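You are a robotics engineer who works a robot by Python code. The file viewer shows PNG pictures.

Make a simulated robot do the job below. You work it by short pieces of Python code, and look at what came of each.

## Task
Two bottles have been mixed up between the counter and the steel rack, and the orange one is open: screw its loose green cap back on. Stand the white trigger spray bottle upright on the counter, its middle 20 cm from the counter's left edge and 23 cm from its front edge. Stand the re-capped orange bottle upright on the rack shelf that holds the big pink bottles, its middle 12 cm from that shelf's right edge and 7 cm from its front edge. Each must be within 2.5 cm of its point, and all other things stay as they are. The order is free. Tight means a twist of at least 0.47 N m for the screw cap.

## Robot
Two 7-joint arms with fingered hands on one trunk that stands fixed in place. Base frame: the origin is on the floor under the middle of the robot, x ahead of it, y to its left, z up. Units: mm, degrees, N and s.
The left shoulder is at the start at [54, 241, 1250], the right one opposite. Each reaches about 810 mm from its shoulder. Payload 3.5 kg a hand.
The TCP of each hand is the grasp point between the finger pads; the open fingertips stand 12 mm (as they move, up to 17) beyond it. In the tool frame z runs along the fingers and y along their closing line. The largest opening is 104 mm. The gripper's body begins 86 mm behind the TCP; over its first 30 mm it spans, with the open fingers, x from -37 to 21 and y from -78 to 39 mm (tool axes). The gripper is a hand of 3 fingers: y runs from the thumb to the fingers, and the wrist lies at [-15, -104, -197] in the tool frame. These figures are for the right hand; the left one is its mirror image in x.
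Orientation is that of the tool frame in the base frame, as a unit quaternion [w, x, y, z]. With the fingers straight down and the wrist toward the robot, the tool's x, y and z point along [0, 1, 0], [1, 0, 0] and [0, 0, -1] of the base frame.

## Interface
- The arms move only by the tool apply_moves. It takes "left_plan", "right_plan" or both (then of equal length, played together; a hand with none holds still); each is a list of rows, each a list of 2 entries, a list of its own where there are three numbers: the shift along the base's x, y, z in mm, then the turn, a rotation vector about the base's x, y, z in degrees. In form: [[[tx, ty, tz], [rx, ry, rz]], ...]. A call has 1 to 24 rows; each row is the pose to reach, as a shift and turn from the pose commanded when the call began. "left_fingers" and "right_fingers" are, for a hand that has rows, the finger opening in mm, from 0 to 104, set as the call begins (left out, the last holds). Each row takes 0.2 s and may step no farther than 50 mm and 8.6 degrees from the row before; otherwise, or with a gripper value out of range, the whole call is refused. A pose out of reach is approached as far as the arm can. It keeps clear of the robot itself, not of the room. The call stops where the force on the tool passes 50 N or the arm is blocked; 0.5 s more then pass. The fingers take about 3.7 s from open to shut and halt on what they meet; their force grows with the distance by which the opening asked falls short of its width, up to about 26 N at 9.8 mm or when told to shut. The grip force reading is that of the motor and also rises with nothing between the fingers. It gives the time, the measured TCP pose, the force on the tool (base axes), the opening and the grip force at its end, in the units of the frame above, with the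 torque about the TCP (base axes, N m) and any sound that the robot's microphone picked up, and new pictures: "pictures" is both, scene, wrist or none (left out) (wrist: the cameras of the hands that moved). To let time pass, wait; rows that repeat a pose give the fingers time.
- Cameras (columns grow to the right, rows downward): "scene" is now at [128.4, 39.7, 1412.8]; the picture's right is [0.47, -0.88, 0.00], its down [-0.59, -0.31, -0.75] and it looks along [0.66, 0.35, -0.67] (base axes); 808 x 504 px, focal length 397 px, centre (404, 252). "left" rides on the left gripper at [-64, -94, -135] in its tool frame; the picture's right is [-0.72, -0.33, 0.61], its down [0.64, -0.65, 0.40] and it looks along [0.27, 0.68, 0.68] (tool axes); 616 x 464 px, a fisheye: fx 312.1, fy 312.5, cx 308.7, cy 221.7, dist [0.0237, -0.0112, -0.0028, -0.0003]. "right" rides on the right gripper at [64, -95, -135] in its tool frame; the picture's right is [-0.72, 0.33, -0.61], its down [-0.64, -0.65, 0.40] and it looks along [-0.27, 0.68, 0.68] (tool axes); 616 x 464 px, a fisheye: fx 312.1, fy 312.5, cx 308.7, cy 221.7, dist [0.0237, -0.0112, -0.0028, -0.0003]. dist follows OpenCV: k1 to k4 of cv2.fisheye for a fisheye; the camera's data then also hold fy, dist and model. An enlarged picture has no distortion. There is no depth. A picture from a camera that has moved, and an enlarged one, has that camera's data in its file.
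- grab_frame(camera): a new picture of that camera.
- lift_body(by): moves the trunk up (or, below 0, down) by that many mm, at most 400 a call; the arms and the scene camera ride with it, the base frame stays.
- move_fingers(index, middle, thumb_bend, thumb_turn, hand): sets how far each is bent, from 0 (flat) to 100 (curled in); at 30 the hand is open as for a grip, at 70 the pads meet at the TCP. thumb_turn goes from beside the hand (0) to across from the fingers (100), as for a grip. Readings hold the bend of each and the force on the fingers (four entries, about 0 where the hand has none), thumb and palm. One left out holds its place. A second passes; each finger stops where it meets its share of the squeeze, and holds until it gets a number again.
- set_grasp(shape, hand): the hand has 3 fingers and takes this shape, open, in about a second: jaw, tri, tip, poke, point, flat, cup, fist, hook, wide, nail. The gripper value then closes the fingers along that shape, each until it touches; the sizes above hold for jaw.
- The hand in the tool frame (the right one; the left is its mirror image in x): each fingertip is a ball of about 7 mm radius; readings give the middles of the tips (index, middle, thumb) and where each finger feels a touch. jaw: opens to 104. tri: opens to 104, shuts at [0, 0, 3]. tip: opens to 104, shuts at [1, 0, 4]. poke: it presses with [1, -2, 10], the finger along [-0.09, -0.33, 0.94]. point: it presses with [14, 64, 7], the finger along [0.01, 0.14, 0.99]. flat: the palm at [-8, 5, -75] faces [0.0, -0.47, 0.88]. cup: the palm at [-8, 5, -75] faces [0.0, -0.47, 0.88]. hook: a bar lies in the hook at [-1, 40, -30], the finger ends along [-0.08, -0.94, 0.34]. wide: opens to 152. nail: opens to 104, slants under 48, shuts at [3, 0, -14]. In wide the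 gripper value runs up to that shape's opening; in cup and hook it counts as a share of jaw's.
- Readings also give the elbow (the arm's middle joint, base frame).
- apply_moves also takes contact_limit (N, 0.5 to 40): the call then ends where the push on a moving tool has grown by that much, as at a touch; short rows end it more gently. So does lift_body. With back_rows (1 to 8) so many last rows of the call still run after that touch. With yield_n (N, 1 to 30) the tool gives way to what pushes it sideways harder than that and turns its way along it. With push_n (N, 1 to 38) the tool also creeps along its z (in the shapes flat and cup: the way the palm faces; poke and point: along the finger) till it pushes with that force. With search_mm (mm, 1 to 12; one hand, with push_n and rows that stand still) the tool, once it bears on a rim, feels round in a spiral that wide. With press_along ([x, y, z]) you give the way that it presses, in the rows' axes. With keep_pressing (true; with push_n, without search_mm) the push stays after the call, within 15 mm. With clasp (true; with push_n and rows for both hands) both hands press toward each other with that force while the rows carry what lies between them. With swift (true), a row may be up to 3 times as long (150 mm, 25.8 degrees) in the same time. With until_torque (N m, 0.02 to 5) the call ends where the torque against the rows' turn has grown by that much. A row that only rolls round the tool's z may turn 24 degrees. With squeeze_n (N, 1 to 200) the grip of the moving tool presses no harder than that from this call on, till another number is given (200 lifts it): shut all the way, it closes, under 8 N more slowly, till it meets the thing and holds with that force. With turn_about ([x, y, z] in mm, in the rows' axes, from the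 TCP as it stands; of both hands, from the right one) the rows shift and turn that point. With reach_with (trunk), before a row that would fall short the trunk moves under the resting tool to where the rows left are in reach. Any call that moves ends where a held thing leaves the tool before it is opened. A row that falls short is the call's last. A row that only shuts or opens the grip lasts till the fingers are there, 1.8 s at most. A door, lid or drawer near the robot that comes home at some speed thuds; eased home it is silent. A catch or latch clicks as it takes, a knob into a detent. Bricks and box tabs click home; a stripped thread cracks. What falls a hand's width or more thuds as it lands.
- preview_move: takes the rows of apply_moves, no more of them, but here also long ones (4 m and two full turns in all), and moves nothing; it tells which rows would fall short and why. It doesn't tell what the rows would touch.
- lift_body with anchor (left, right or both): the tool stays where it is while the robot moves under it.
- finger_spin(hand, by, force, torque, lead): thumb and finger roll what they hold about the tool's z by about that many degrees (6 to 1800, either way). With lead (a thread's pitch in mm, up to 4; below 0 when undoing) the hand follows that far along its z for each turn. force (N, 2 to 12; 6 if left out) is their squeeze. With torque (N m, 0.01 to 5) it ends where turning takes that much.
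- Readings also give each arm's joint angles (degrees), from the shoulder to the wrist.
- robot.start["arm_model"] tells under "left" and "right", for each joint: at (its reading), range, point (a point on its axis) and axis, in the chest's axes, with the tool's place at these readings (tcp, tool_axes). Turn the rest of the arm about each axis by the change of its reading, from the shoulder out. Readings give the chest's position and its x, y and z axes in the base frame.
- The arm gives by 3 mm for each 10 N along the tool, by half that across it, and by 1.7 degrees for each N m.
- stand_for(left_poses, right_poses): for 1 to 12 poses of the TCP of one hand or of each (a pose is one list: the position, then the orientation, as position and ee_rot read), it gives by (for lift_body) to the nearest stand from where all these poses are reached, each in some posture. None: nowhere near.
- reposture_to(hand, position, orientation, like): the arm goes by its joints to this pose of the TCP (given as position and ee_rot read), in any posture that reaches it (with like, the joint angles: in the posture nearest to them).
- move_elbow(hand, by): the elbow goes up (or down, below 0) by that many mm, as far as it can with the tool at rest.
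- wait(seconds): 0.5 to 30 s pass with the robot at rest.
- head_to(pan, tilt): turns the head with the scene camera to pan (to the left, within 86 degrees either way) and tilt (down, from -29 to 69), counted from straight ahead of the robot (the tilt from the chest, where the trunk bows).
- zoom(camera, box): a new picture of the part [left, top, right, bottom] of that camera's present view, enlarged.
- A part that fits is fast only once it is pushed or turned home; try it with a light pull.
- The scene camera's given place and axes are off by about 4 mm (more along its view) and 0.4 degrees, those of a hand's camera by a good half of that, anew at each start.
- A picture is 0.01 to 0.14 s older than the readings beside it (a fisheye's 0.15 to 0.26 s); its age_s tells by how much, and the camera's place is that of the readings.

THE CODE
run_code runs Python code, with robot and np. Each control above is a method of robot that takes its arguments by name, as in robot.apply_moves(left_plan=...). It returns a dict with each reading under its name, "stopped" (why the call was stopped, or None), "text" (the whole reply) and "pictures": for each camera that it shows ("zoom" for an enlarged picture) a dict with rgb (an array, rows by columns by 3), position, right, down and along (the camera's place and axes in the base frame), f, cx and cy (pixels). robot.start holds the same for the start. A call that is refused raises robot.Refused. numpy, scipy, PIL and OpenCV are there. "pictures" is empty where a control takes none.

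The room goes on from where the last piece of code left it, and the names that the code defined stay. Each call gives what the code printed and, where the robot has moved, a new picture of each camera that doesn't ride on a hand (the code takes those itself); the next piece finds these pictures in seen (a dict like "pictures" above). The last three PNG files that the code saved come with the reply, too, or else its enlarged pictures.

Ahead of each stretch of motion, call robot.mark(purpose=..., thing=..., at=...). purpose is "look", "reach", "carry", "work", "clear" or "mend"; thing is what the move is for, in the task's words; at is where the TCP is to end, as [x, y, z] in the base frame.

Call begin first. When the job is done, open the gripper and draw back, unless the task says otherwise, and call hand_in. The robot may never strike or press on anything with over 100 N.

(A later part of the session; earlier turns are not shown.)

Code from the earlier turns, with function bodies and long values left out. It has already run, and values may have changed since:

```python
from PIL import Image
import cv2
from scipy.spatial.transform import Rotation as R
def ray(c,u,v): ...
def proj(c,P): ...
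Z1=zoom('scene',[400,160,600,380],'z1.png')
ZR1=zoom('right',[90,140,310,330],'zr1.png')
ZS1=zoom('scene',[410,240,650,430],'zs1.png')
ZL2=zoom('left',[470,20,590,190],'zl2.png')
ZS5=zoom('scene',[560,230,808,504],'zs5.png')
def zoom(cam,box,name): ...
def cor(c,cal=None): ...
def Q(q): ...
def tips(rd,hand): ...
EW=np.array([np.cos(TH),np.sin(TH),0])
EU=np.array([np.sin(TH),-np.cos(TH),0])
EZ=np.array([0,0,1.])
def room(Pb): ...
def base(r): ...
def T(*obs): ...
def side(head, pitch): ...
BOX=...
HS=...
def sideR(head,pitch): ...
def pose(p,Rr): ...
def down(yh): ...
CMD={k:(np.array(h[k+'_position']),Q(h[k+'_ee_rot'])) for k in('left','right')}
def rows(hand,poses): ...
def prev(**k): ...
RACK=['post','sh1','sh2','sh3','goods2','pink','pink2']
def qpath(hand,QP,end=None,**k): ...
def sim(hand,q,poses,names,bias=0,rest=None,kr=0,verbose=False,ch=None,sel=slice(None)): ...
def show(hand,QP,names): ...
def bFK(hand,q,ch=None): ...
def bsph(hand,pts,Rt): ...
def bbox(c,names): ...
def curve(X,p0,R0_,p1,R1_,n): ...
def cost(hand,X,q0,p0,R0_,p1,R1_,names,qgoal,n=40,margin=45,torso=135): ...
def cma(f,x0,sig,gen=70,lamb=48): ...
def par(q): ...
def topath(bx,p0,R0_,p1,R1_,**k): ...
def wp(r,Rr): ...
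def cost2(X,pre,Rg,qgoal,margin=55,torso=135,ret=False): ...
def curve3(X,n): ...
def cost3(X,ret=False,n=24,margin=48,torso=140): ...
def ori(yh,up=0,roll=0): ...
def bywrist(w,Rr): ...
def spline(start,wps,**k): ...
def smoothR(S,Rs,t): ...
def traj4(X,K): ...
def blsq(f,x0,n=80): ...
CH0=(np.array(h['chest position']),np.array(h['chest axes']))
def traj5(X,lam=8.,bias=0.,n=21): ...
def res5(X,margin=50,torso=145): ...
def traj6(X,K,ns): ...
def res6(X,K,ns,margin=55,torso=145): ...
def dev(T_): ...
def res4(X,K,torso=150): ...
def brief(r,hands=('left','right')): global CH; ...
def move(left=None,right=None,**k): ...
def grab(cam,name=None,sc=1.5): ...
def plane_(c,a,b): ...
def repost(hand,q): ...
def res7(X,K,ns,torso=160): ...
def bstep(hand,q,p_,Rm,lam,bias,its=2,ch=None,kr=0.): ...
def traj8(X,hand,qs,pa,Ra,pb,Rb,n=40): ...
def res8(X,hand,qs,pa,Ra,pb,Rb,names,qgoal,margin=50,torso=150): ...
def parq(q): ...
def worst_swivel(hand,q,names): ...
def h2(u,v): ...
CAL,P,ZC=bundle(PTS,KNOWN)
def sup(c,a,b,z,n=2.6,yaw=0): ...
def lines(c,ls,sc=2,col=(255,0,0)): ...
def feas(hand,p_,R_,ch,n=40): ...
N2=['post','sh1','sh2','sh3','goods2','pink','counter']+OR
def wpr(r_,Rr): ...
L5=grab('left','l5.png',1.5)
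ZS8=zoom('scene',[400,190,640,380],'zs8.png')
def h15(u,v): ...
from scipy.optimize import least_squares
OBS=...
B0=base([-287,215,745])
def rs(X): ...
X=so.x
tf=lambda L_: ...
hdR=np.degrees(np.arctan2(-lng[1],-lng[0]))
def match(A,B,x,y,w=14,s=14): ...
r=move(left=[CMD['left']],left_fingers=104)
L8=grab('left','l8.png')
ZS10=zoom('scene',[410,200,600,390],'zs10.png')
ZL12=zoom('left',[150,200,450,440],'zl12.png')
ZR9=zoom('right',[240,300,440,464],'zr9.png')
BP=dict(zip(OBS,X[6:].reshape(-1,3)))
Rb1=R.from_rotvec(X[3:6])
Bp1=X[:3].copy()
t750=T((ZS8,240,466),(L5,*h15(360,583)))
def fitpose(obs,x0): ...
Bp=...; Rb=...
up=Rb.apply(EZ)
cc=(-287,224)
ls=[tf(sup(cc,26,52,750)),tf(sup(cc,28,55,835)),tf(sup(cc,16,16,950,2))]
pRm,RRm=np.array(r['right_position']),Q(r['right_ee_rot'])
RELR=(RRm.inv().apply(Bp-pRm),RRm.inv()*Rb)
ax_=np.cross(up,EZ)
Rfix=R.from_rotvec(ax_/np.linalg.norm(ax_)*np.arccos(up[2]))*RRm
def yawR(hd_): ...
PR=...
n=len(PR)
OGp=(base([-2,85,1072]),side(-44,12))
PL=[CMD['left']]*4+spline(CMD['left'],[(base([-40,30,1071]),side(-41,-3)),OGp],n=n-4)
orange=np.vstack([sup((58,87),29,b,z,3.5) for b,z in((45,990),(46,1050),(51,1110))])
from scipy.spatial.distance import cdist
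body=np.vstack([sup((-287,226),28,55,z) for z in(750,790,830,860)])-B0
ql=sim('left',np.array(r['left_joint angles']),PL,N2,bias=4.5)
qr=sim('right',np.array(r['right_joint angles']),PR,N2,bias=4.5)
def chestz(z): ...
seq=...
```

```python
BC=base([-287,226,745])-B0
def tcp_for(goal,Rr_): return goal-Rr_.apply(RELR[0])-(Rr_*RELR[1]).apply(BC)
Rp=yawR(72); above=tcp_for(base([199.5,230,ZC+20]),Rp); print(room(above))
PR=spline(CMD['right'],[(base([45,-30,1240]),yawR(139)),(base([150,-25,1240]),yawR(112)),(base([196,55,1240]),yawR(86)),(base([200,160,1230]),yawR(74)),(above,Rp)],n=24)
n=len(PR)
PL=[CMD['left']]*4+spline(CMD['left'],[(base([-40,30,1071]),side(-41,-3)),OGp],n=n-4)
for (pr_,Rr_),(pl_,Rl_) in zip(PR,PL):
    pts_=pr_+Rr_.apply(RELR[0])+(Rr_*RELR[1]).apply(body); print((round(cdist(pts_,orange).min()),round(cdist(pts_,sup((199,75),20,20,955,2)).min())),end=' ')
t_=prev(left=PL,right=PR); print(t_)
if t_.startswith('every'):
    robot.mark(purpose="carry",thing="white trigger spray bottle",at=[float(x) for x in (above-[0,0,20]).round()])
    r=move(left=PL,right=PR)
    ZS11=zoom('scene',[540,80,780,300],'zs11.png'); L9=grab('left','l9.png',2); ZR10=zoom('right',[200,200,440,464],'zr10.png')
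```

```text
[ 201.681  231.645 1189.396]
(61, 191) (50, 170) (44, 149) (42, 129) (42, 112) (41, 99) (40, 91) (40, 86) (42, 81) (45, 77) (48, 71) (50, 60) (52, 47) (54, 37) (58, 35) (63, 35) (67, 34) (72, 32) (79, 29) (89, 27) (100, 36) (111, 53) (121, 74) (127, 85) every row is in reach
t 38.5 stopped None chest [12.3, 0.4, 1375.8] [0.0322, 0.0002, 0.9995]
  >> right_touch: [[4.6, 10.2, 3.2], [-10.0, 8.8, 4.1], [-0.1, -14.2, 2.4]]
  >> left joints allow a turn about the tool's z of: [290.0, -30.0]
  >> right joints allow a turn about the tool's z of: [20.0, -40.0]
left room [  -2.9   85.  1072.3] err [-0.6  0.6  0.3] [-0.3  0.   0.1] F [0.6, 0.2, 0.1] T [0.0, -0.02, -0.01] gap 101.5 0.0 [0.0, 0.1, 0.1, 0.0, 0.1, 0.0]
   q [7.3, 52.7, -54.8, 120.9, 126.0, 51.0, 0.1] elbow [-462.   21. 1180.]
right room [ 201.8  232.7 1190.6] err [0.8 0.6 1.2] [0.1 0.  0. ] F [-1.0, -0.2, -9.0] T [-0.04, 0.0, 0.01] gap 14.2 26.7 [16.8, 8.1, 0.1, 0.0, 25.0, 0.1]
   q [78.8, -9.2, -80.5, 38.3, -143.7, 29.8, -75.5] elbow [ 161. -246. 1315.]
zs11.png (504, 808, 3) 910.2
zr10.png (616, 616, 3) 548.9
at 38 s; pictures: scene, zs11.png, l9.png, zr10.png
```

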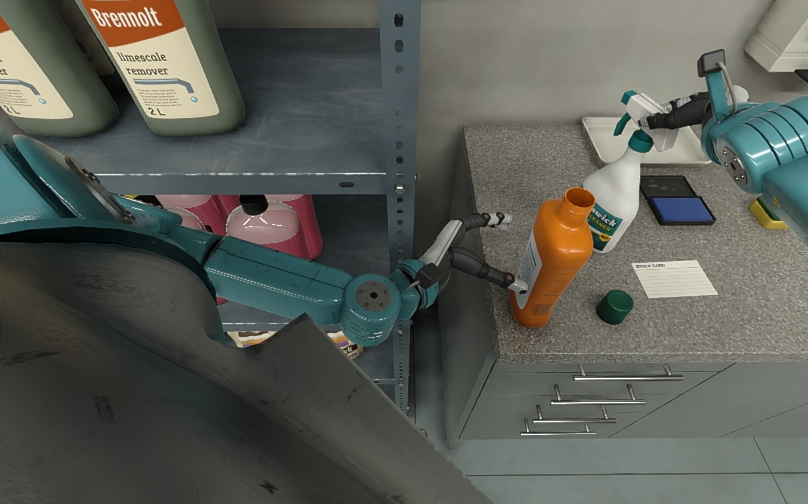

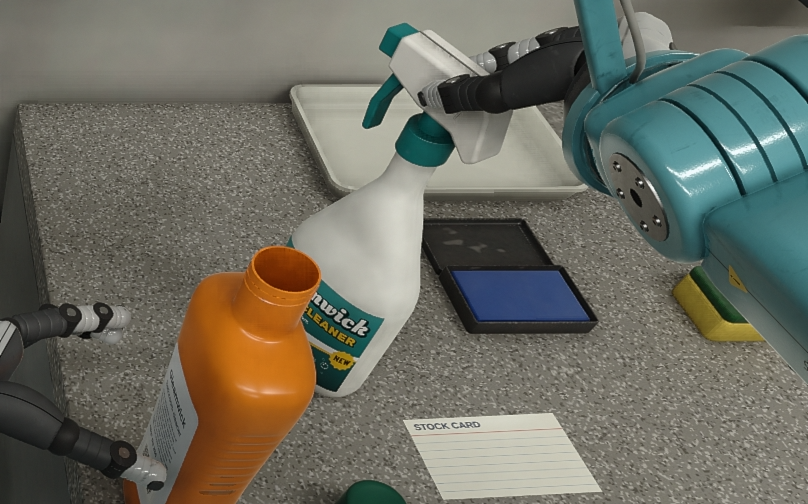

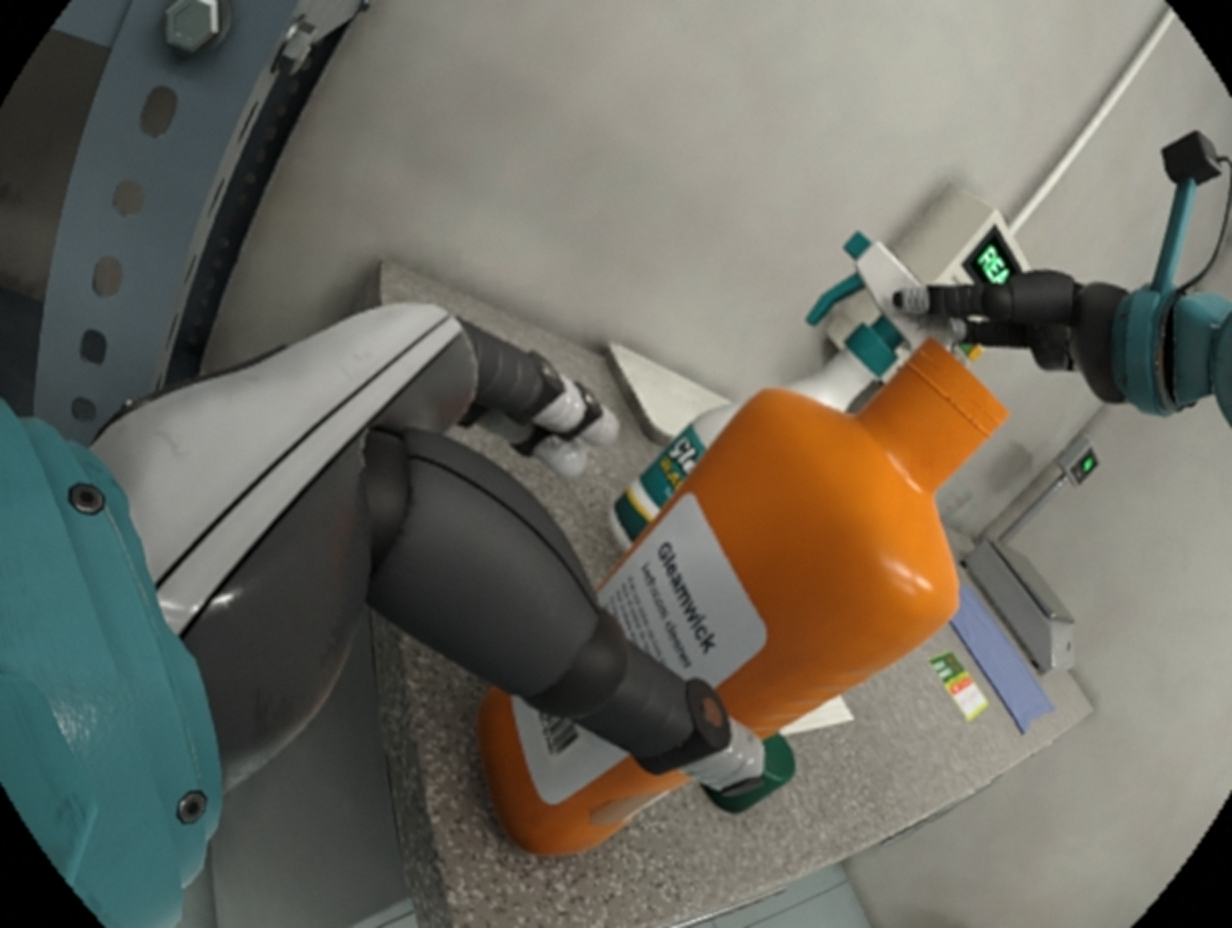

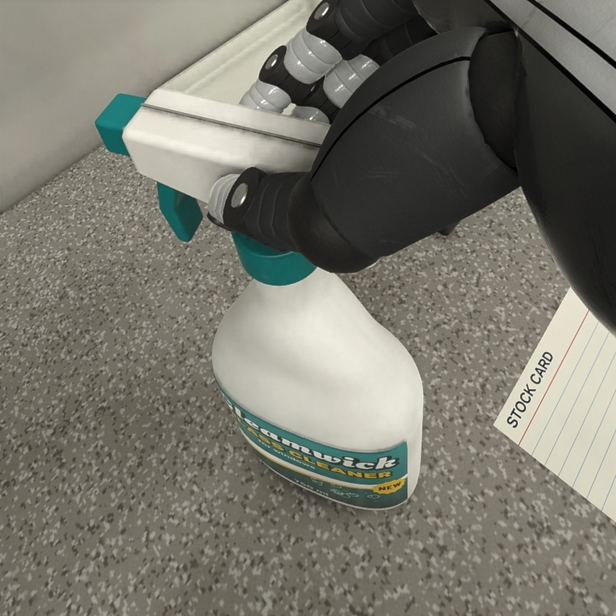

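```python
for k,obs in(('lab2',((ZS10,487,353),(ZR9,401,370))),('new',((ZS10,456,418),(ZR9,383,433))),('labb',((ZS10,262,457),(ZL12,104,385)))):
    t_=T(*obs); BP[k]=Rb.inv().apply(base(t_[0])-Bp); print(k,t_,room(BP[k]+B0).round(1))
pRm,RRm=np.array(r['right_position']),Q(r['right_ee_rot']); Bpp=pRm+RRm.apply(RELR[0]); Rbp=RRm*RELR[1]
Bp,Rb=fitpose({'lab':[(ZR10,215,381),(L9,*h2(692,423))],'lab2':[(ZR10,407,442),(ZS11,384,319)],'new':[(ZR10,389,487),(ZS11,342,360)],'750':[(ZR10,311,489)],'tail':[(ZS11,466,162)],'labb':[(L9,*h2(613,505))]},np.concatenate([Bpp,Rbp.as_rotvec()]))
up=Rb.apply(EZ); print('up',up,np.degrees(np.arccos(up[2])),'base centre',room(tf(B0+BC)),'head',room(tf(base([-287,224,995.5]))),'tcp',room(pRm))
cc=(-287,226); ls=[tf(sup(cc,26,52,750)),tf(sup(cc,28,55,835)),tf(sup(cc,16,16,950,2))]
Image.fromarray(np.hstack([lines(ZS11,ls,2)[:900,500:1100],lines(ZR10,ls,2)[200:1100,350:950]])).save('a.png')
```

```text
lab2 (array([   2.4,  -45.5, 1081.2]), [0.6, 0.6]) [-272.3  275.3  841.6]
new (array([  -1.8,  -55.8, 1032.4]), [0.7, 0.7]) [-265.6  269.1  792.3]
labb (array([-91.2, -59.6, 989.6]), [0.3, 0.3]) [-274.2  179.   751.7]
rms 1.729631713161669
up [-0.025 -0.056  0.998] 3.4950436531545903 base centre [192.354 242.308 937.459] head [ 196.835  229.789 1187.614] tcp [ 201.832  232.656 1190.6  ]
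at 38 s; pictures: a.png
```

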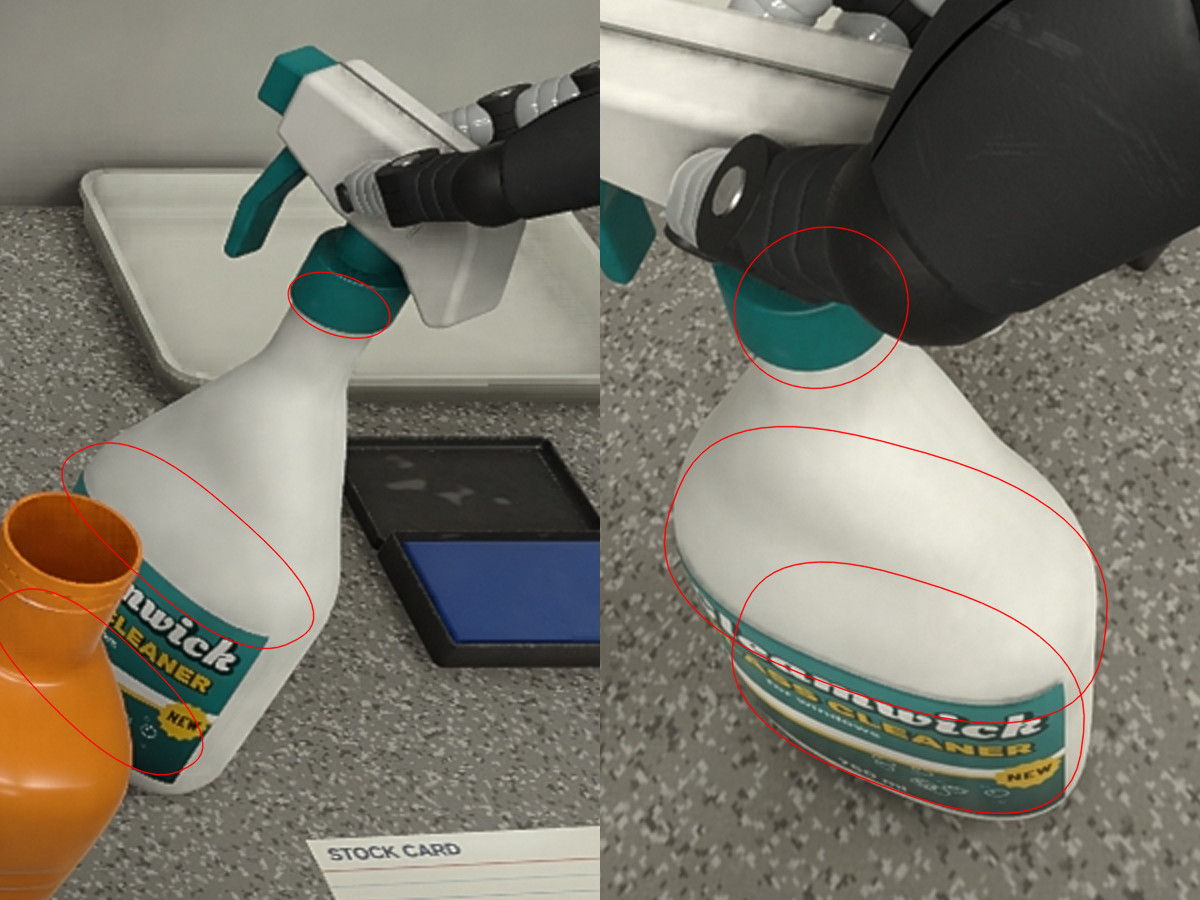

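```python
pa=CMD['right'][0]; sh=2*EU-4*EW
PR=[(pa+sh*min(1,i/3)+[0,0,-d],Rp) for i,d in enumerate([5,10,15,19,22,25,28,31],1)]
r=move(right=PR,contact_limit=6)
ZS12=zoom('scene',[540,80,780,300],'zs12.png'); ZR11=zoom('right',[200,200,440,464],'zr11.png')
```

```text
t 40.6 stopped stopped in row 8 (right hand): the force on the tool changed by as much as was asked; the commanded pose now lies on the row's line, as far along as the tool got chest [11.9, 0.2, 1375.9] [0.0318, 0.0001, 0.9995]
  >> right_touch: [[6.3, 9.5, 4.4], [-11.4, 9.3, 4.3], [0.2, -14.5, 2.5]]
  >> right joints allow a turn about the tool's z of: [20.0, -40.0]
  >> stopped in row 8 (right hand): the force on the tool changed by as much as was asked; the commanded pose now lies on the row's line, as far along as the tool got
right room [ 202.8  228.1 1168.6] err [-0.3  0.9 10.2] [ 0.  -0.1  0. ] F [0.2, 0.2, -4.4] T [-0.01, -0.06, 0.01] gap 14.3 26.1 [17.4, 8.6, 0.0, 0.0, 25.7, 0.0]
   q [78.0, -8.7, -85.5, 37.8, -144.6, 26.8, -70.7] elbow [ 163. -246. 1307.]
zs12.png (504, 808, 3) 910.2
zr11.png (616, 616, 3) 548.9
at 41 s; pictures: scene, zs12.png, zr11.png
```

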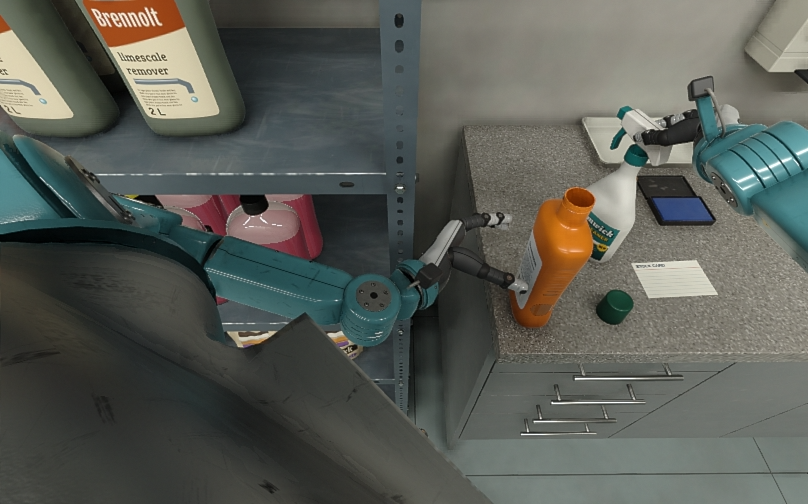

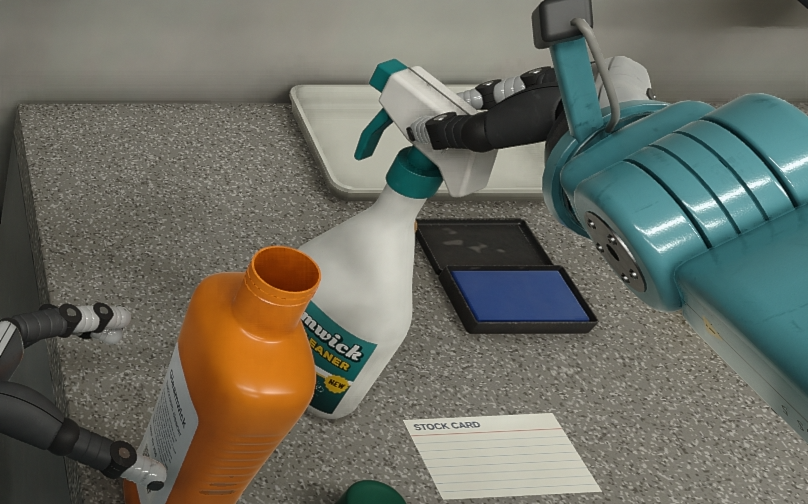

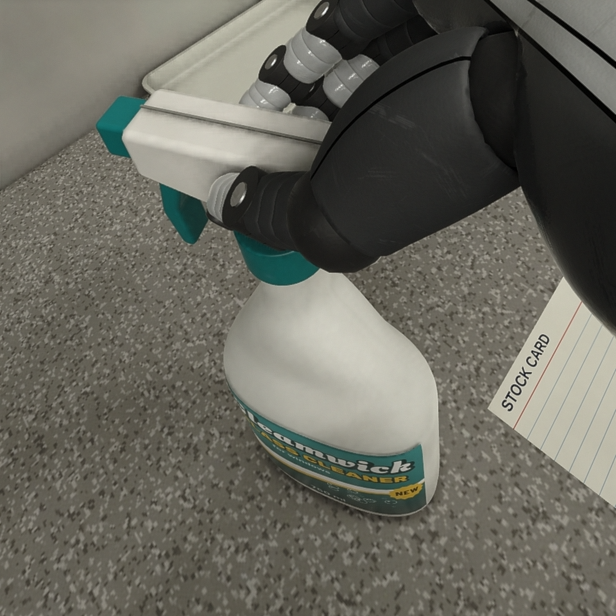

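```python
ZL13=robot.zoom(camera='left',box=[230,160,510,435])['pictures']['zoom']; ZL13['cam']='left'
from scipy import ndimage as ndi
def omask(c):
    hsv=cv2.cvtColor(c['rgb'],cv2.COLOR_RGB2HSV); m=(hsv[...,0]>=3)&(hsv[...,0]<=20)&(hsv[...,1]>120)
    lab,n_=ndi.label(m); m=lab==(np.argmax(np.bincount(lab.ravel())[1:])+1); return ndi.binary_fill_holes(m)
tiles=[]
for z in(1020,1045,1065,1160):
    uu,ww=np.meshgrid(np.arange(10,110,.25),np.arange(150,25,-.25)); pts_=base(np.stack([uu.ravel(),ww.ravel(),np.full(uu.size,z)],1)); im=np.full(uu.shape+(3,),255,np.uint8)
    for g in range(10,110,10): im[:,int((g-10)*4)]=225
    for g in range(30,150,10): im[int((150-g)*4)]=225; cv2.putText(im,str(g),(0,int((150-g)*4)),0,.35,(0,0,0))
    for g in range(20,110,20): cv2.putText(im,str(g),(int((g-10)*4),10),0,.35,(0,0,0))
    for c,col in((ZL2,(255,0,0)),(ZL13,(255,0,255)),(ZR1,(0,160,0)),(Z1,(0,0,255)),(ZS5,(0,160,255))):
        px=proj(cor(c),pts_).astype(np.float32); m=cv2.remap(omask(c).astype(np.float32),px[:,0].reshape(uu.shape),px[:,1].reshape(uu.shape),cv2.INTER_LINEAR)>.5
        im[m&~ndi.binary_erosion(m,border_value=1)]=col
    cv2.putText(im,str(z),(180,250),0,.6,(0,0,0)); tiles.append(im)
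Image.fromarray(np.hstack(tiles)).save('a.png'); Image.fromarray(ZL13['rgb']).save('b.png'); print(r['left_fingertips'])
```

```text
[[-6.2, 58.4, 2.9], [10.3, 59.7, 3.8], [-0.7, -58.4, 1.9]]
at 41 s; pictures: a.png, b.png
```

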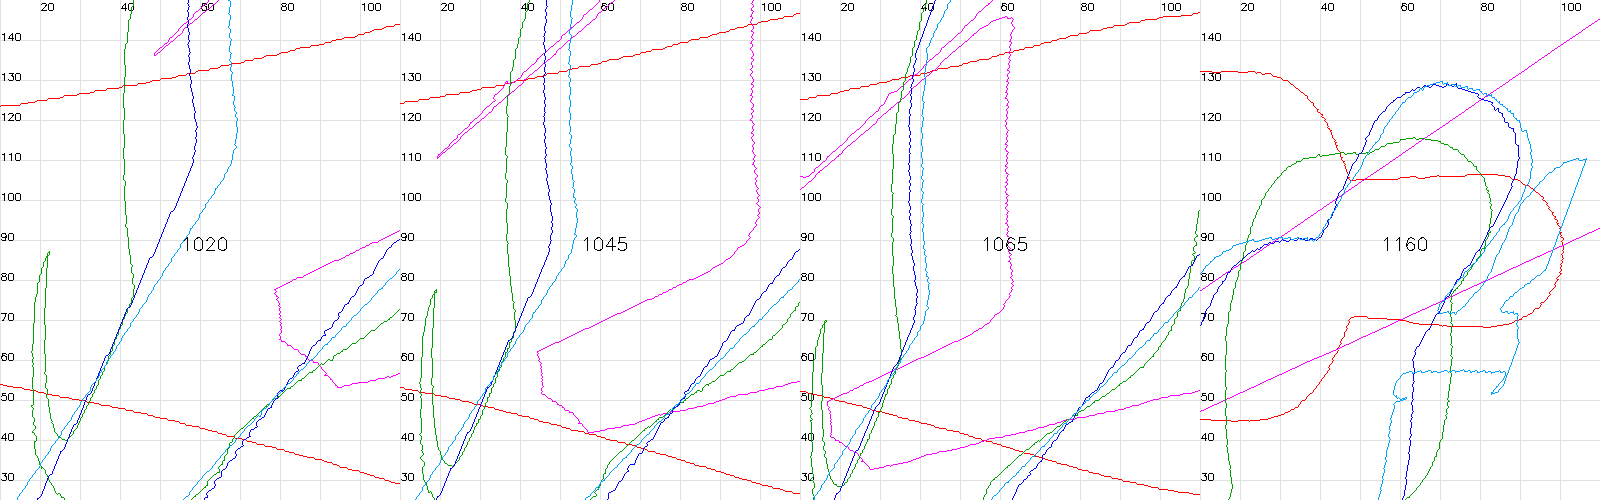

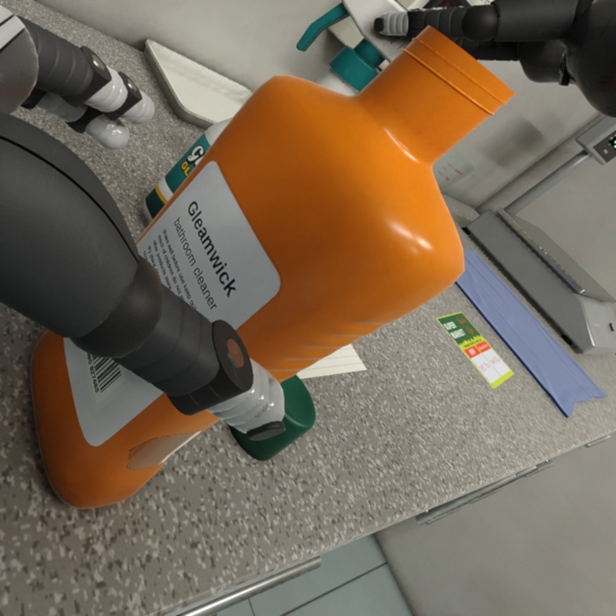

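```python
print('label',T((ZL13,213,161),(ZL2,150,432),(Z1,244,192)),T((ZL13,282,285),(ZL2,324,399),(Z1,286,264)))
BOX['spray']=([165,178,912],[236,284,1085]); BOX['sprayhead']=([168,190,1085],[230,288,1186]); BOX['cap']=([177,53,912],[221,97,954])
pa=CMD['right'][0]+[0,0,-2]; Rp_=Rp
CAPP=(base([199,75,1000]),down(38))
ret=(pa-Rp.apply([0,0,60]),Rp)
PR=spline((pa,Rp),[ret,(base([222,105,1170]),sideR(95,58)),(base([204,76,1070]),sideR(124,86)),CAPP],smm=30,sdeg=6.5); n=len(PR)
OG=(base([55,87.3,1055]),side(-45,12))
PL=[CMD['left']]*(n-10)+spline(CMD['left'],[(base([18,87.3,1060]),OG[1]),OG],n=10)
sim('right',np.array(r['right_joint angles']),PR+[(base([199,75,938]),down(38))],N2+['spray','sprayhead','stamp'],bias=4.5,verbose=True)
t_=prev(left=PL,right=PR); print(t_)
robot.mark(purpose="clear",thing="white trigger spray bottle",at=[float(x) for x in ret[0].round()])
r=move(right=[(pa,Rp)]*6,right_fingers=72)
ZS12=zoom('scene',[540,80,780,300],'zs12.png'); ZR11=zoom('right',[200,200,440,464],'zr11.png')
```

```text
label (array([  32.4,  118.9, 1080. ]), [1.8, 1.8, 2.7]) (array([  31.6,   56.9, 1081. ]), [1.2, 0.6, 0.7])
0 [  79.   -5.  -86.   45. -145.   30.  -68.] tcp [ 208.  219. 1177.] elb [ 182. -257. 1311.] (0, 'th2', 'sprayhead') 0
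1 [  81.    2.  -86.   55. -146.   34.  -66.] tcp [ 219.  200. 1196.] elb [ 210. -277. 1318.] (10, 'th3', 'sprayhead') 0
2 [  81.    8.  -86.   66. -147.   38.  -64.] tcp [ 223.  173. 1202.] elb [ 236. -302. 1320.] (35, 'fing2', 'sprayhead') 0
3 [  83.   13.  -89.   71. -138.   37.  -72.] tcp [ 223.  150. 1196.] elb [ 252. -318. 1332.] (32, 'fing2', 'sprayhead') 0
4 [  86.   15.  -92.   72. -129.   37.  -82.] tcp [ 223.  134. 1190.] elb [ 259. -326. 1344.] (32, 'fing2', 'sprayhead') 0
5 [  88.   16.  -94.   72. -119.   36.  -92.] tcp [ 222.  122. 1183.] elb [ 263. -329. 1353.] (34, 'fing2', 'sprayhead') 0
6 [  89.   16.  -95.   71. -111.   37. -104.] tcp [ 222.  111. 1176.] elb [ 263. -329. 1359.] (37, 'fing2', 'sprayhead') 0
7 [  90.   15.  -96.   69. -105.   39. -114.] tcp [ 222.  103. 1167.] elb [ 262. -327. 1361.] (38, 'fing2', 'sprayhead') 0
8 [  90.   15.  -96.   68. -103.   40. -122.] tcp [ 220.   96. 1157.] elb [ 260. -324. 1360.] (39, 'fing2', 'sprayhead') 0
9 [  89.   14.  -97.   67. -101.   41. -129.] tcp [ 218.   91. 1145.] elb [ 257. -320. 1359.] (39, 'fing2', 'sprayhead') 0
10 [  89.   13.  -98.   67. -101.   42. -134.] tcp [ 215.   86. 1132.] elb [ 254. -317. 1357.] (39, 'fing2', 'sprayhead') 0
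11 [  89.   12.  -99.   66. -102.   42. -139.] tcp [ 212.   82. 1117.] elb [ 250. -312. 1353.] (38, 'fing2', 'spray') 0
12 [  88.   10. -100.   66. -103.   42. -143.] tcp [ 208.   79. 1099.] elb [ 246. -308. 1348.] (31, 'fing2', 'spray') 0
13 [  86.    9. -103.   65. -105.   41. -147.] tcp [ 204.   76. 1073.] elb [ 240. -302. 1338.] (31, 'fing2', 'spray') 0
14 [  83.    7. -104.   62. -107.   38. -149.] tcp [ 202.   75. 1044.] elb [ 232. -297. 1324.] (29, 'fing1', 'spray') 0
15 [  81.    5. -106.   59. -109.   36. -151.] tcp [ 200.   75. 1015.] elb [ 223. -292. 1308.] (29, 'fing1', 'spray') 0
16 [  79.    4. -106.   57. -110.   34. -151.] tcp [ 199.   75. 1000.] elb [ 218. -290. 1300.] (29, 'fing1', 'spray') 0
17 [  71.   -1. -107.   43. -106.   28. -160.] tcp [199.  75. 938.] elb [ 187. -281. 1260.] (12, 'fing2', 'counter') 0
bias 4.5 kr 0 end [  71.   -1. -107.   43. -106.   28. -160.] elbow [ 187. -281. 1260.] worst (12, 'fing2', 'counter', 17) err 0
every row is in reach
t 42.7 stopped None chest [11.6, 0.1, 1376.0] [0.0315, 0.0, 0.9995]
  >> left_mean force: [0.1, -0.11, 0.0]
  >> right_mean force: [0.1, -0.34, 0.17]
  >> right joints allow a turn about the tool's z of: [20.0, -40.0]
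right room [ 204.6  228.9 1165.7] err [ 1.9 -0.7 -0.9] [-0.2  0.3  0.1] F [-0.7, 1.0, -0.5] T [-0.03, -0.02, 0.01] gap 71.0 0.0 [0.0, 0.0, 0.0, 0.1, 0.0, 0.1]
   q [77.9, -9.2, -85.7, 36.7, -143.4, 26.4, -71.9] elbow [ 163. -244. 1309.]
zs12.png (504, 808, 3) 910.2
zr11.png (616, 616, 3) 548.9
at 43 s; pictures: scene, zs12.png, zr11.png
```

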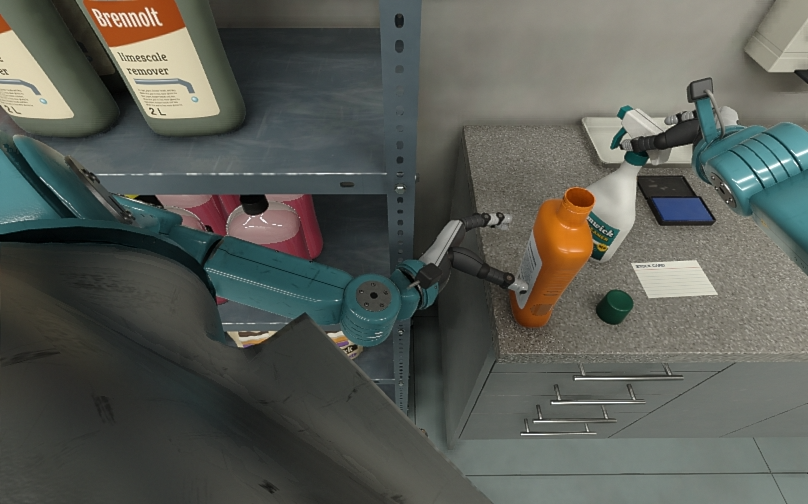

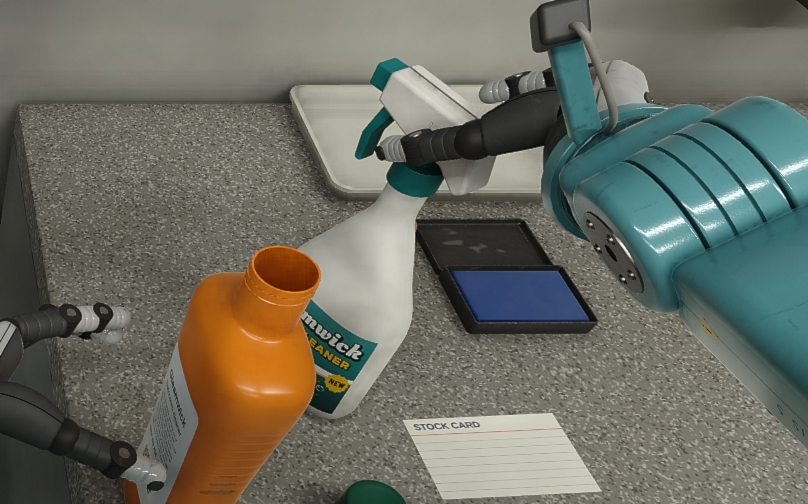

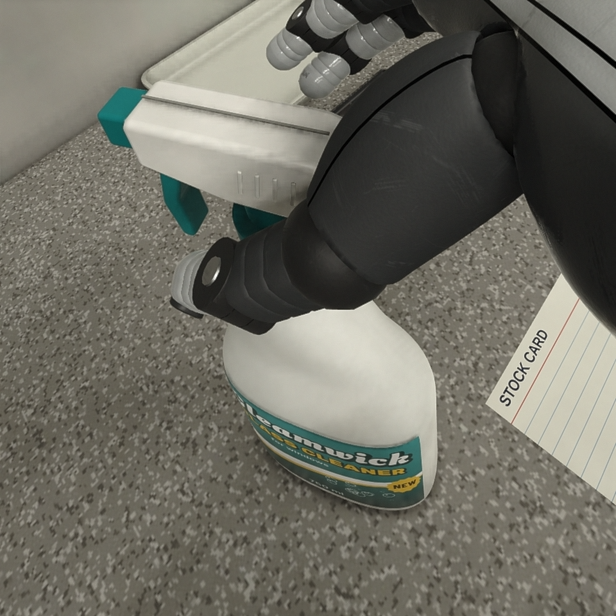

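```python
robot.mark(purpose="reach",thing="green cap and orange bottle",at=[float(x) for x in base([199,75,938]).round()])
r=move(left=PL,right=PR)
L10=grab('left','l10.png'); R4=grab('right','r4.png',2); ZS13=zoom('scene',[480,160,720,350],'zs13.png')
print(room(tips(r,'left')))
```

```text
t 47.6 stopped None chest [10.8, 0.1, 1377.1] [0.0313, 0.0001, 0.9995]
  >> left_touch: [[-7.3, 49.8, 2.2], -, -]
  >> left joints allow a turn about the tool's z of: [240.0, -30.0]
  >> right joints allow a turn about the tool's z of: [70.0, 0.0]
left room [  55.2   87.8 1055.3] err [0.5 0.2 0.3] [-0.3 -0.   0.3] F [0.4, 1.2, 0.1] T [-0.04, 0.03, -0.02] gap 99.9 0.0 [1.1, 0.0, 0.1, 0.1, 0.0, 0.0]
   q [14.1, 42.2, -56.5, 110.6, 128.1, 47.6, -4.0] elbow [-411.   13. 1146.]
right room [199.8  75.8 998.9] err [ 1.2 -0.  -1.1] [-0.2  0.2  0. ] F [0.4, -0.3, -0.3] T [-0.01, -0.01, -0.01] gap 71.1 0.0 [0.0, 0.0, 0.1, 0.0, 0.0, 0.0]
   q [78.7, 3.9, -106.9, 55.7, -108.5, 33.5, -152.6] elbow [ 216. -290. 1300.]
zs13.png (504, 808, 3) 1053.9
[[  57.849  143.866 1060.485]
 [  56.274  147.499 1044.246]
 [  57.724   27.743 1055.284]]
at 48 s; pictures: scene, l10.png, r4.png, zs13.png
```

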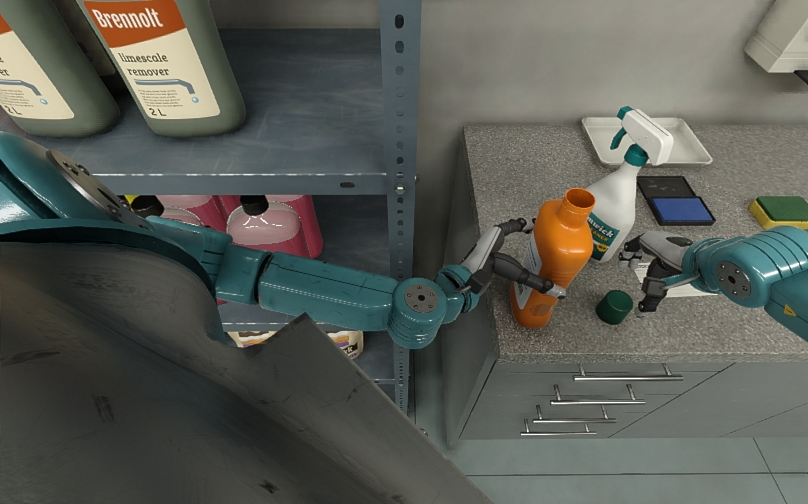

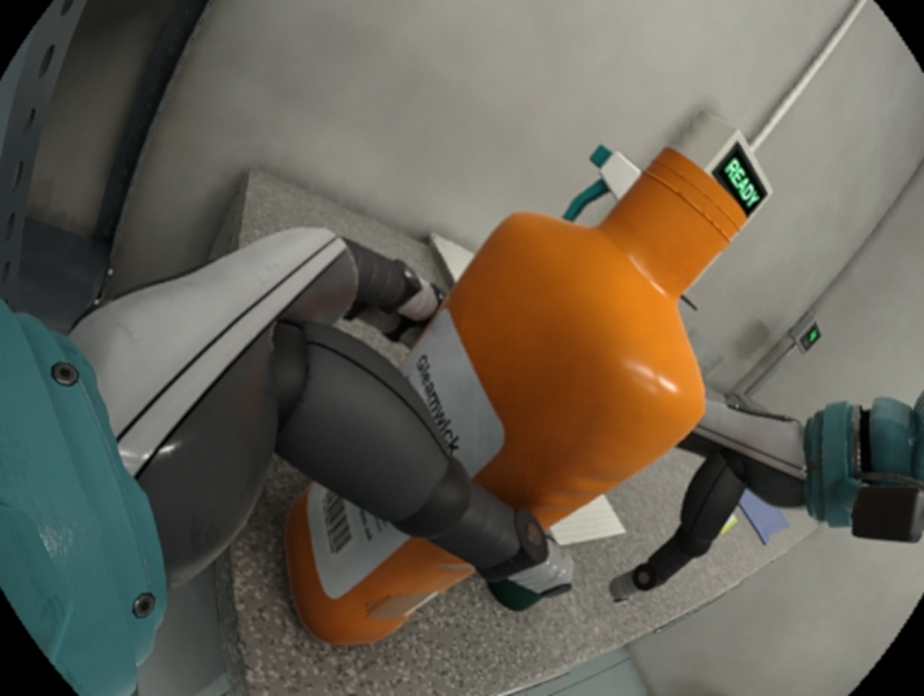

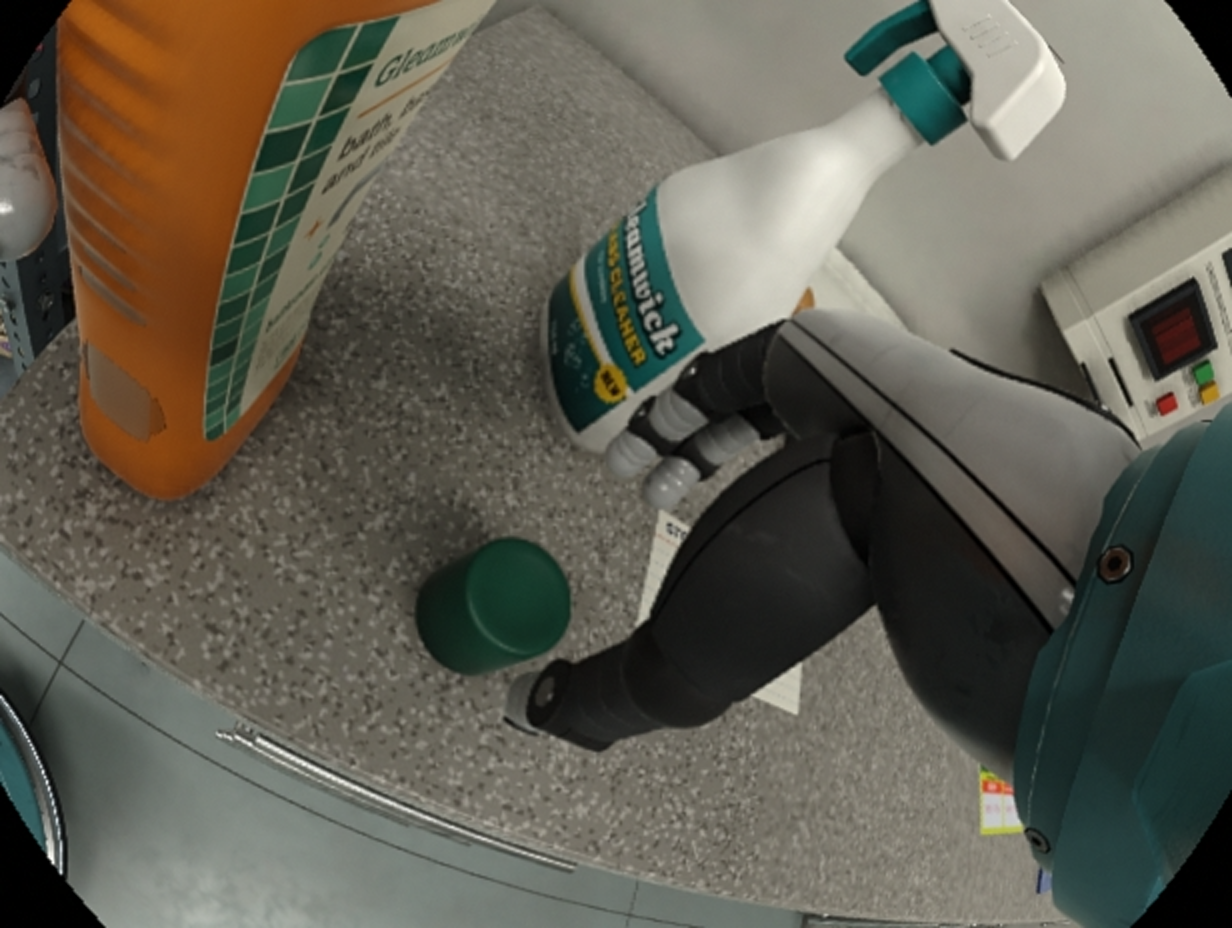

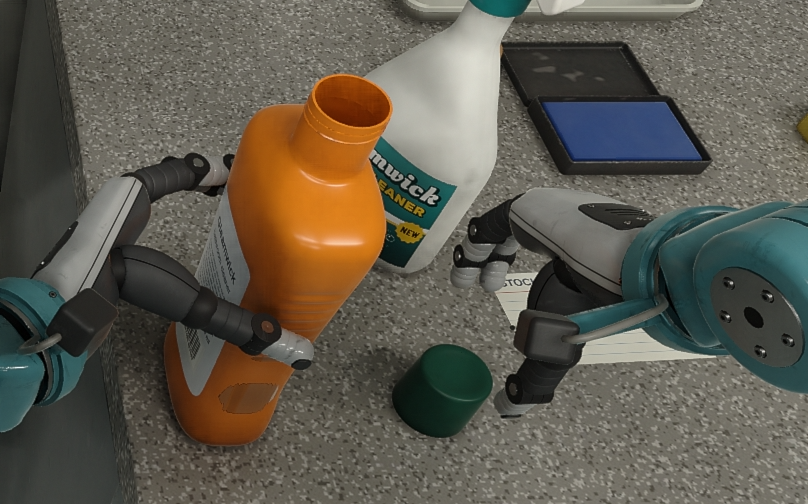

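```python
ZR12=robot.zoom(camera='right',box=[190,250,310,360])['pictures']['zoom']; ZR12['cam']='right'
ZS14=robot.zoom(camera='scene',box=[560,265,680,345])['pictures']['zoom']; ZS14['cam']='scene'
def gmask(c,pt):
    a=cv2.GaussianBlur(c['rgb'],(0,0),.8).astype(float); g=(a[...,1]-a[...,0])/(a[...,1]+a[...,0]+8); m=(g>.17)&(a[...,1]>a[...,2]*1.05)
    lab,n_=ndi.label(m); px=proj(cor(c),pt)[0].round().astype(int); w=lab[max(0,px[1]-25):px[1]+25,max(0,px[0]-25):px[0]+25]; k=np.argmax(np.bincount(w.ravel())[1:])+1
    return ndi.binary_fill_holes(lab==k)
def contour(m): return max(cv2.findContours(m.astype(np.uint8),cv2.RETR_EXTERNAL,cv2.CHAIN_APPROX_NONE)[0],key=len)[:,0].astype(float)
from scipy.spatial import ConvexHull
tt=np.linspace(0,2*np.pi,73)
def capmodel(c,Rc,r0,r1,hh): return [c+Rc.apply(np.stack([a*np.cos(tt),a*np.sin(tt),0*tt+z],1)) for a,z in((r0,0),(r1,hh-2.5),(r1-.8,hh-.8),(r1-2.5,hh))]
def sildist(cam,pts3,cont):
    H=ConvexHull(proj(cam,pts3)); return (cont@H.equations[:,:2].T+H.equations[:,2]).max(1)*np.linalg.norm(pts3.mean(0)-cam['position'])/cam['f']
c0=base([199,75,ZC]); I3=R.identity()
views=[(c,contour(gmask(c,c0+[0,0,20]))[::4]) for c in(ZR12,ZS14,ZR1,ZS1)]
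so=least_squares(lambda x:np.concatenate([sildist(cor(c),np.vstack(capmodel(x[:3],I3,*x[3:])),k) for c,k in views]),np.concatenate([c0,[22,20.5,40]]),loss='soft_l1',f_scale=.5); print(room(so.x[:3]),so.x[3:],np.sqrt((so.fun**2).mean())); CAPD=so.x[3:]; capc=so.x[:3]
for c,k in views:
    s_=least_squares(lambda x:sildist(cor(c),np.vstack(capmodel(np.array([x[0],x[1],capc[2]]),I3,*x[2:])),k),np.concatenate([c0[:2],CAPD]),loss='soft_l1',f_scale=.3); print(room([*s_.x[:2],0]),s_.x[2:],np.sqrt((s_.fun**2).mean()))
Image.fromarray(np.hstack([lines(ZR12,capmodel(capc,I3,*CAPD),1)[:504],lines(ZS14,capmodel(capc,I3,*CAPD),1)])).save('a.png')
print('spray label corners',T((R4,*h2(656,186)),(ZR11,225,380)),T((R4,*h2(706,341)),(ZR11,420,436),(ZS13,457,186)),'collar',T((R4,*h2(922,97)),(ZS12,414,175)))
```

```text
[199.623  73.945 908.969] [20.071 20.764 46.069] 0.9000807288995678
[198.586  71.833   0.   ] [18.285 20.256 49.168] 0.6685142790239982
[199.738  74.301   0.   ] [20.365 20.735 46.403] 0.5898350223977745
[198.499  73.834   0.   ] [19.526 20.726 46.491] 0.6870783050871666
[200.672  76.183   0.   ] [21.279 20.974 43.804] 0.3857950206992902
spray label corners (array([ 165.7,  261.9, 1002.4]), [0.1, 0.1]) (array([ 210.7,  178.7, 1008.4]), [1.2, 1.4, 1.1]) collar (array([ 201.4,  228.8, 1124.8]), [0.1, 0.1])
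at 48 s; pictures: a.png
```

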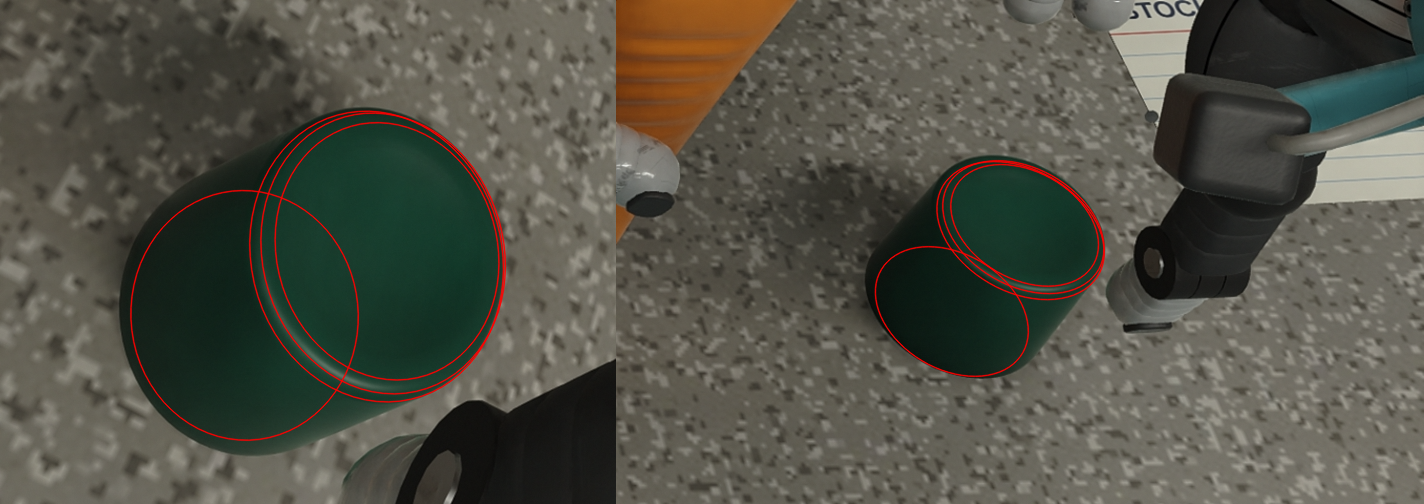

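```python
Rc=down(38); CG=base([199,74.5,938])-Rc.apply([-1.3,-1.5,0])-[0.8,0,0]
PR=spline(CMD['right'],[(CG,Rc)],n=5); print(prev(right=PR))
r=move(left=[OG]*5,right=PR,left_fingers=0,right_fingers=62)
if not r['stopped'] and max(r['right_finger forces'])<1:
    r=move(right=[(CG,Rc)],right_fingers=0); brief(r,['left'])
print(r['right_fingertips'],r['left_fingertips'])
ZR13=zoom('right',[200,180,400,380],'zr13.png'); ZL14=zoom('left',[330,60,540,290],'zl14.png')
```

```text
every row is in reach
t 49.1 stopped None chest [10.6, -0.1, 1377.1] [0.0311, -0.0001, 0.9995]
  >> left_touch: [[-6.4, 46.7, 4.6], [10.8, 45.5, 4.1], [-0.9, -46.1, 3.1]]
  >> left joints allow a turn about the tool's z of: [240.0, -30.0]
  >> right joints allow a turn about the tool's z of: [0.0, 0.0]
left room [  54.8   87.3 1055.4] err [-0.1  0.1  0.4] [-0.2 -0.2  0.1] F [-0.8, -1.6, 0.7] T [0.03, -0.03, -0.06] gap 86.2 25.9 [17.0, 7.8, 0.0, 0.0, 26.1, 0.1]
   q [14.0, 42.3, -56.5, 110.6, 128.0, 47.5, -3.9] elbow [-410.   14. 1148.]
right room [198.1  75.5 936.2] err [ 0.5 -0.6 -1.8] [-0.2  0.2  0. ] F [0.4, 0.5, 0.1] T [0.05, -0.01, 0.01] gap 61.5 0.0 [0.1, 0.0, 0.1, 0.0, 0.1, 0.1]
   q [70.5, -1.9, -106.8, 41.5, -105.0, 27.7, -162.0] elbow [ 181. -279. 1260.]
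t 50.8 stopped None chest [10.6, -0.2, 1377.1] [0.0311, -0.0001, 0.9995]
  >> left_mean force: [-1.18, -1.06, 0.13]
  >> left_touch: [[-6.6, 47.1, 3.7], [11.1, 46.3, 4.0], [-0.7, -45.9, 2.4]]
  >> right_mean force: [0.01, -0.14, -0.15]
  >> right_touch: [[4.6, 21.0, 3.3], [-10.4, 20.4, 3.4], [-2.0, -23.7, 2.6]]
  >> right joints allow a turn about the tool's z of: [0.0, 0.0]
right room [198.3  75.1 935.8] err [ 0.3 -1.  -2.2] [-0.2  0.2  0. ] F [-0.1, -0.2, -0.2] T [0.0, -0.01, 0.0] gap 36.7 18.2 [13.7, 8.1, 0.0, 0.1, 20.4, 0.1]
   q [70.5, -1.8, -106.9, 41.7, -105.1, 27.7, -161.7] elbow [ 181. -279. 1260.]
t 50.8 stopped None chest [10.6, -0.2, 1377.1] [0.0311, -0.0001, 0.9995]
  >> left_mean force: [-1.18, -1.06, 0.13]
  >> left_touch: [[-6.6, 47.1, 3.7], [11.1, 46.3, 4.0], [-0.7, -45.9, 2.4]]
  >> right_mean force: [0.01, -0.14, -0.15]
  >> right_touch: [[4.6, 21.0, 3.3], [-10.4, 20.4, 3.4], [-2.0, -23.7, 2.6]]
  >> right joints allow a turn about the tool's z of: [0.0, 0.0]
left room [  55.    87.5 1055.4] err [0.1 0.1 0.4] [-0.2 -0.2  0.1] F [-1.2, -0.5, -0.4] T [0.02, -0.04, -0.05] gap 86.2 26.3 [17.1, 7.9, 0.0, 0.0, 26.8, 0.1]
   q [14.0, 42.2, -56.5, 110.6, 128.0, 47.6, -4.0] elbow [-411.   14. 1147.]
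[[5.8, 25.3, 4.5], [-11.0, 25.6, 3.8], [-0.3, -28.3, 3.1]] [[-6.0, 51.5, 3.9], [11.4, 50.1, 3.9], [0.5, -50.6, 3.7]]
zr13.png (616, 616, 3) 850.1
zl14.png (616, 616, 3) 625.3
at 51 s; pictures: scene, zr13.png, zl14.png
```

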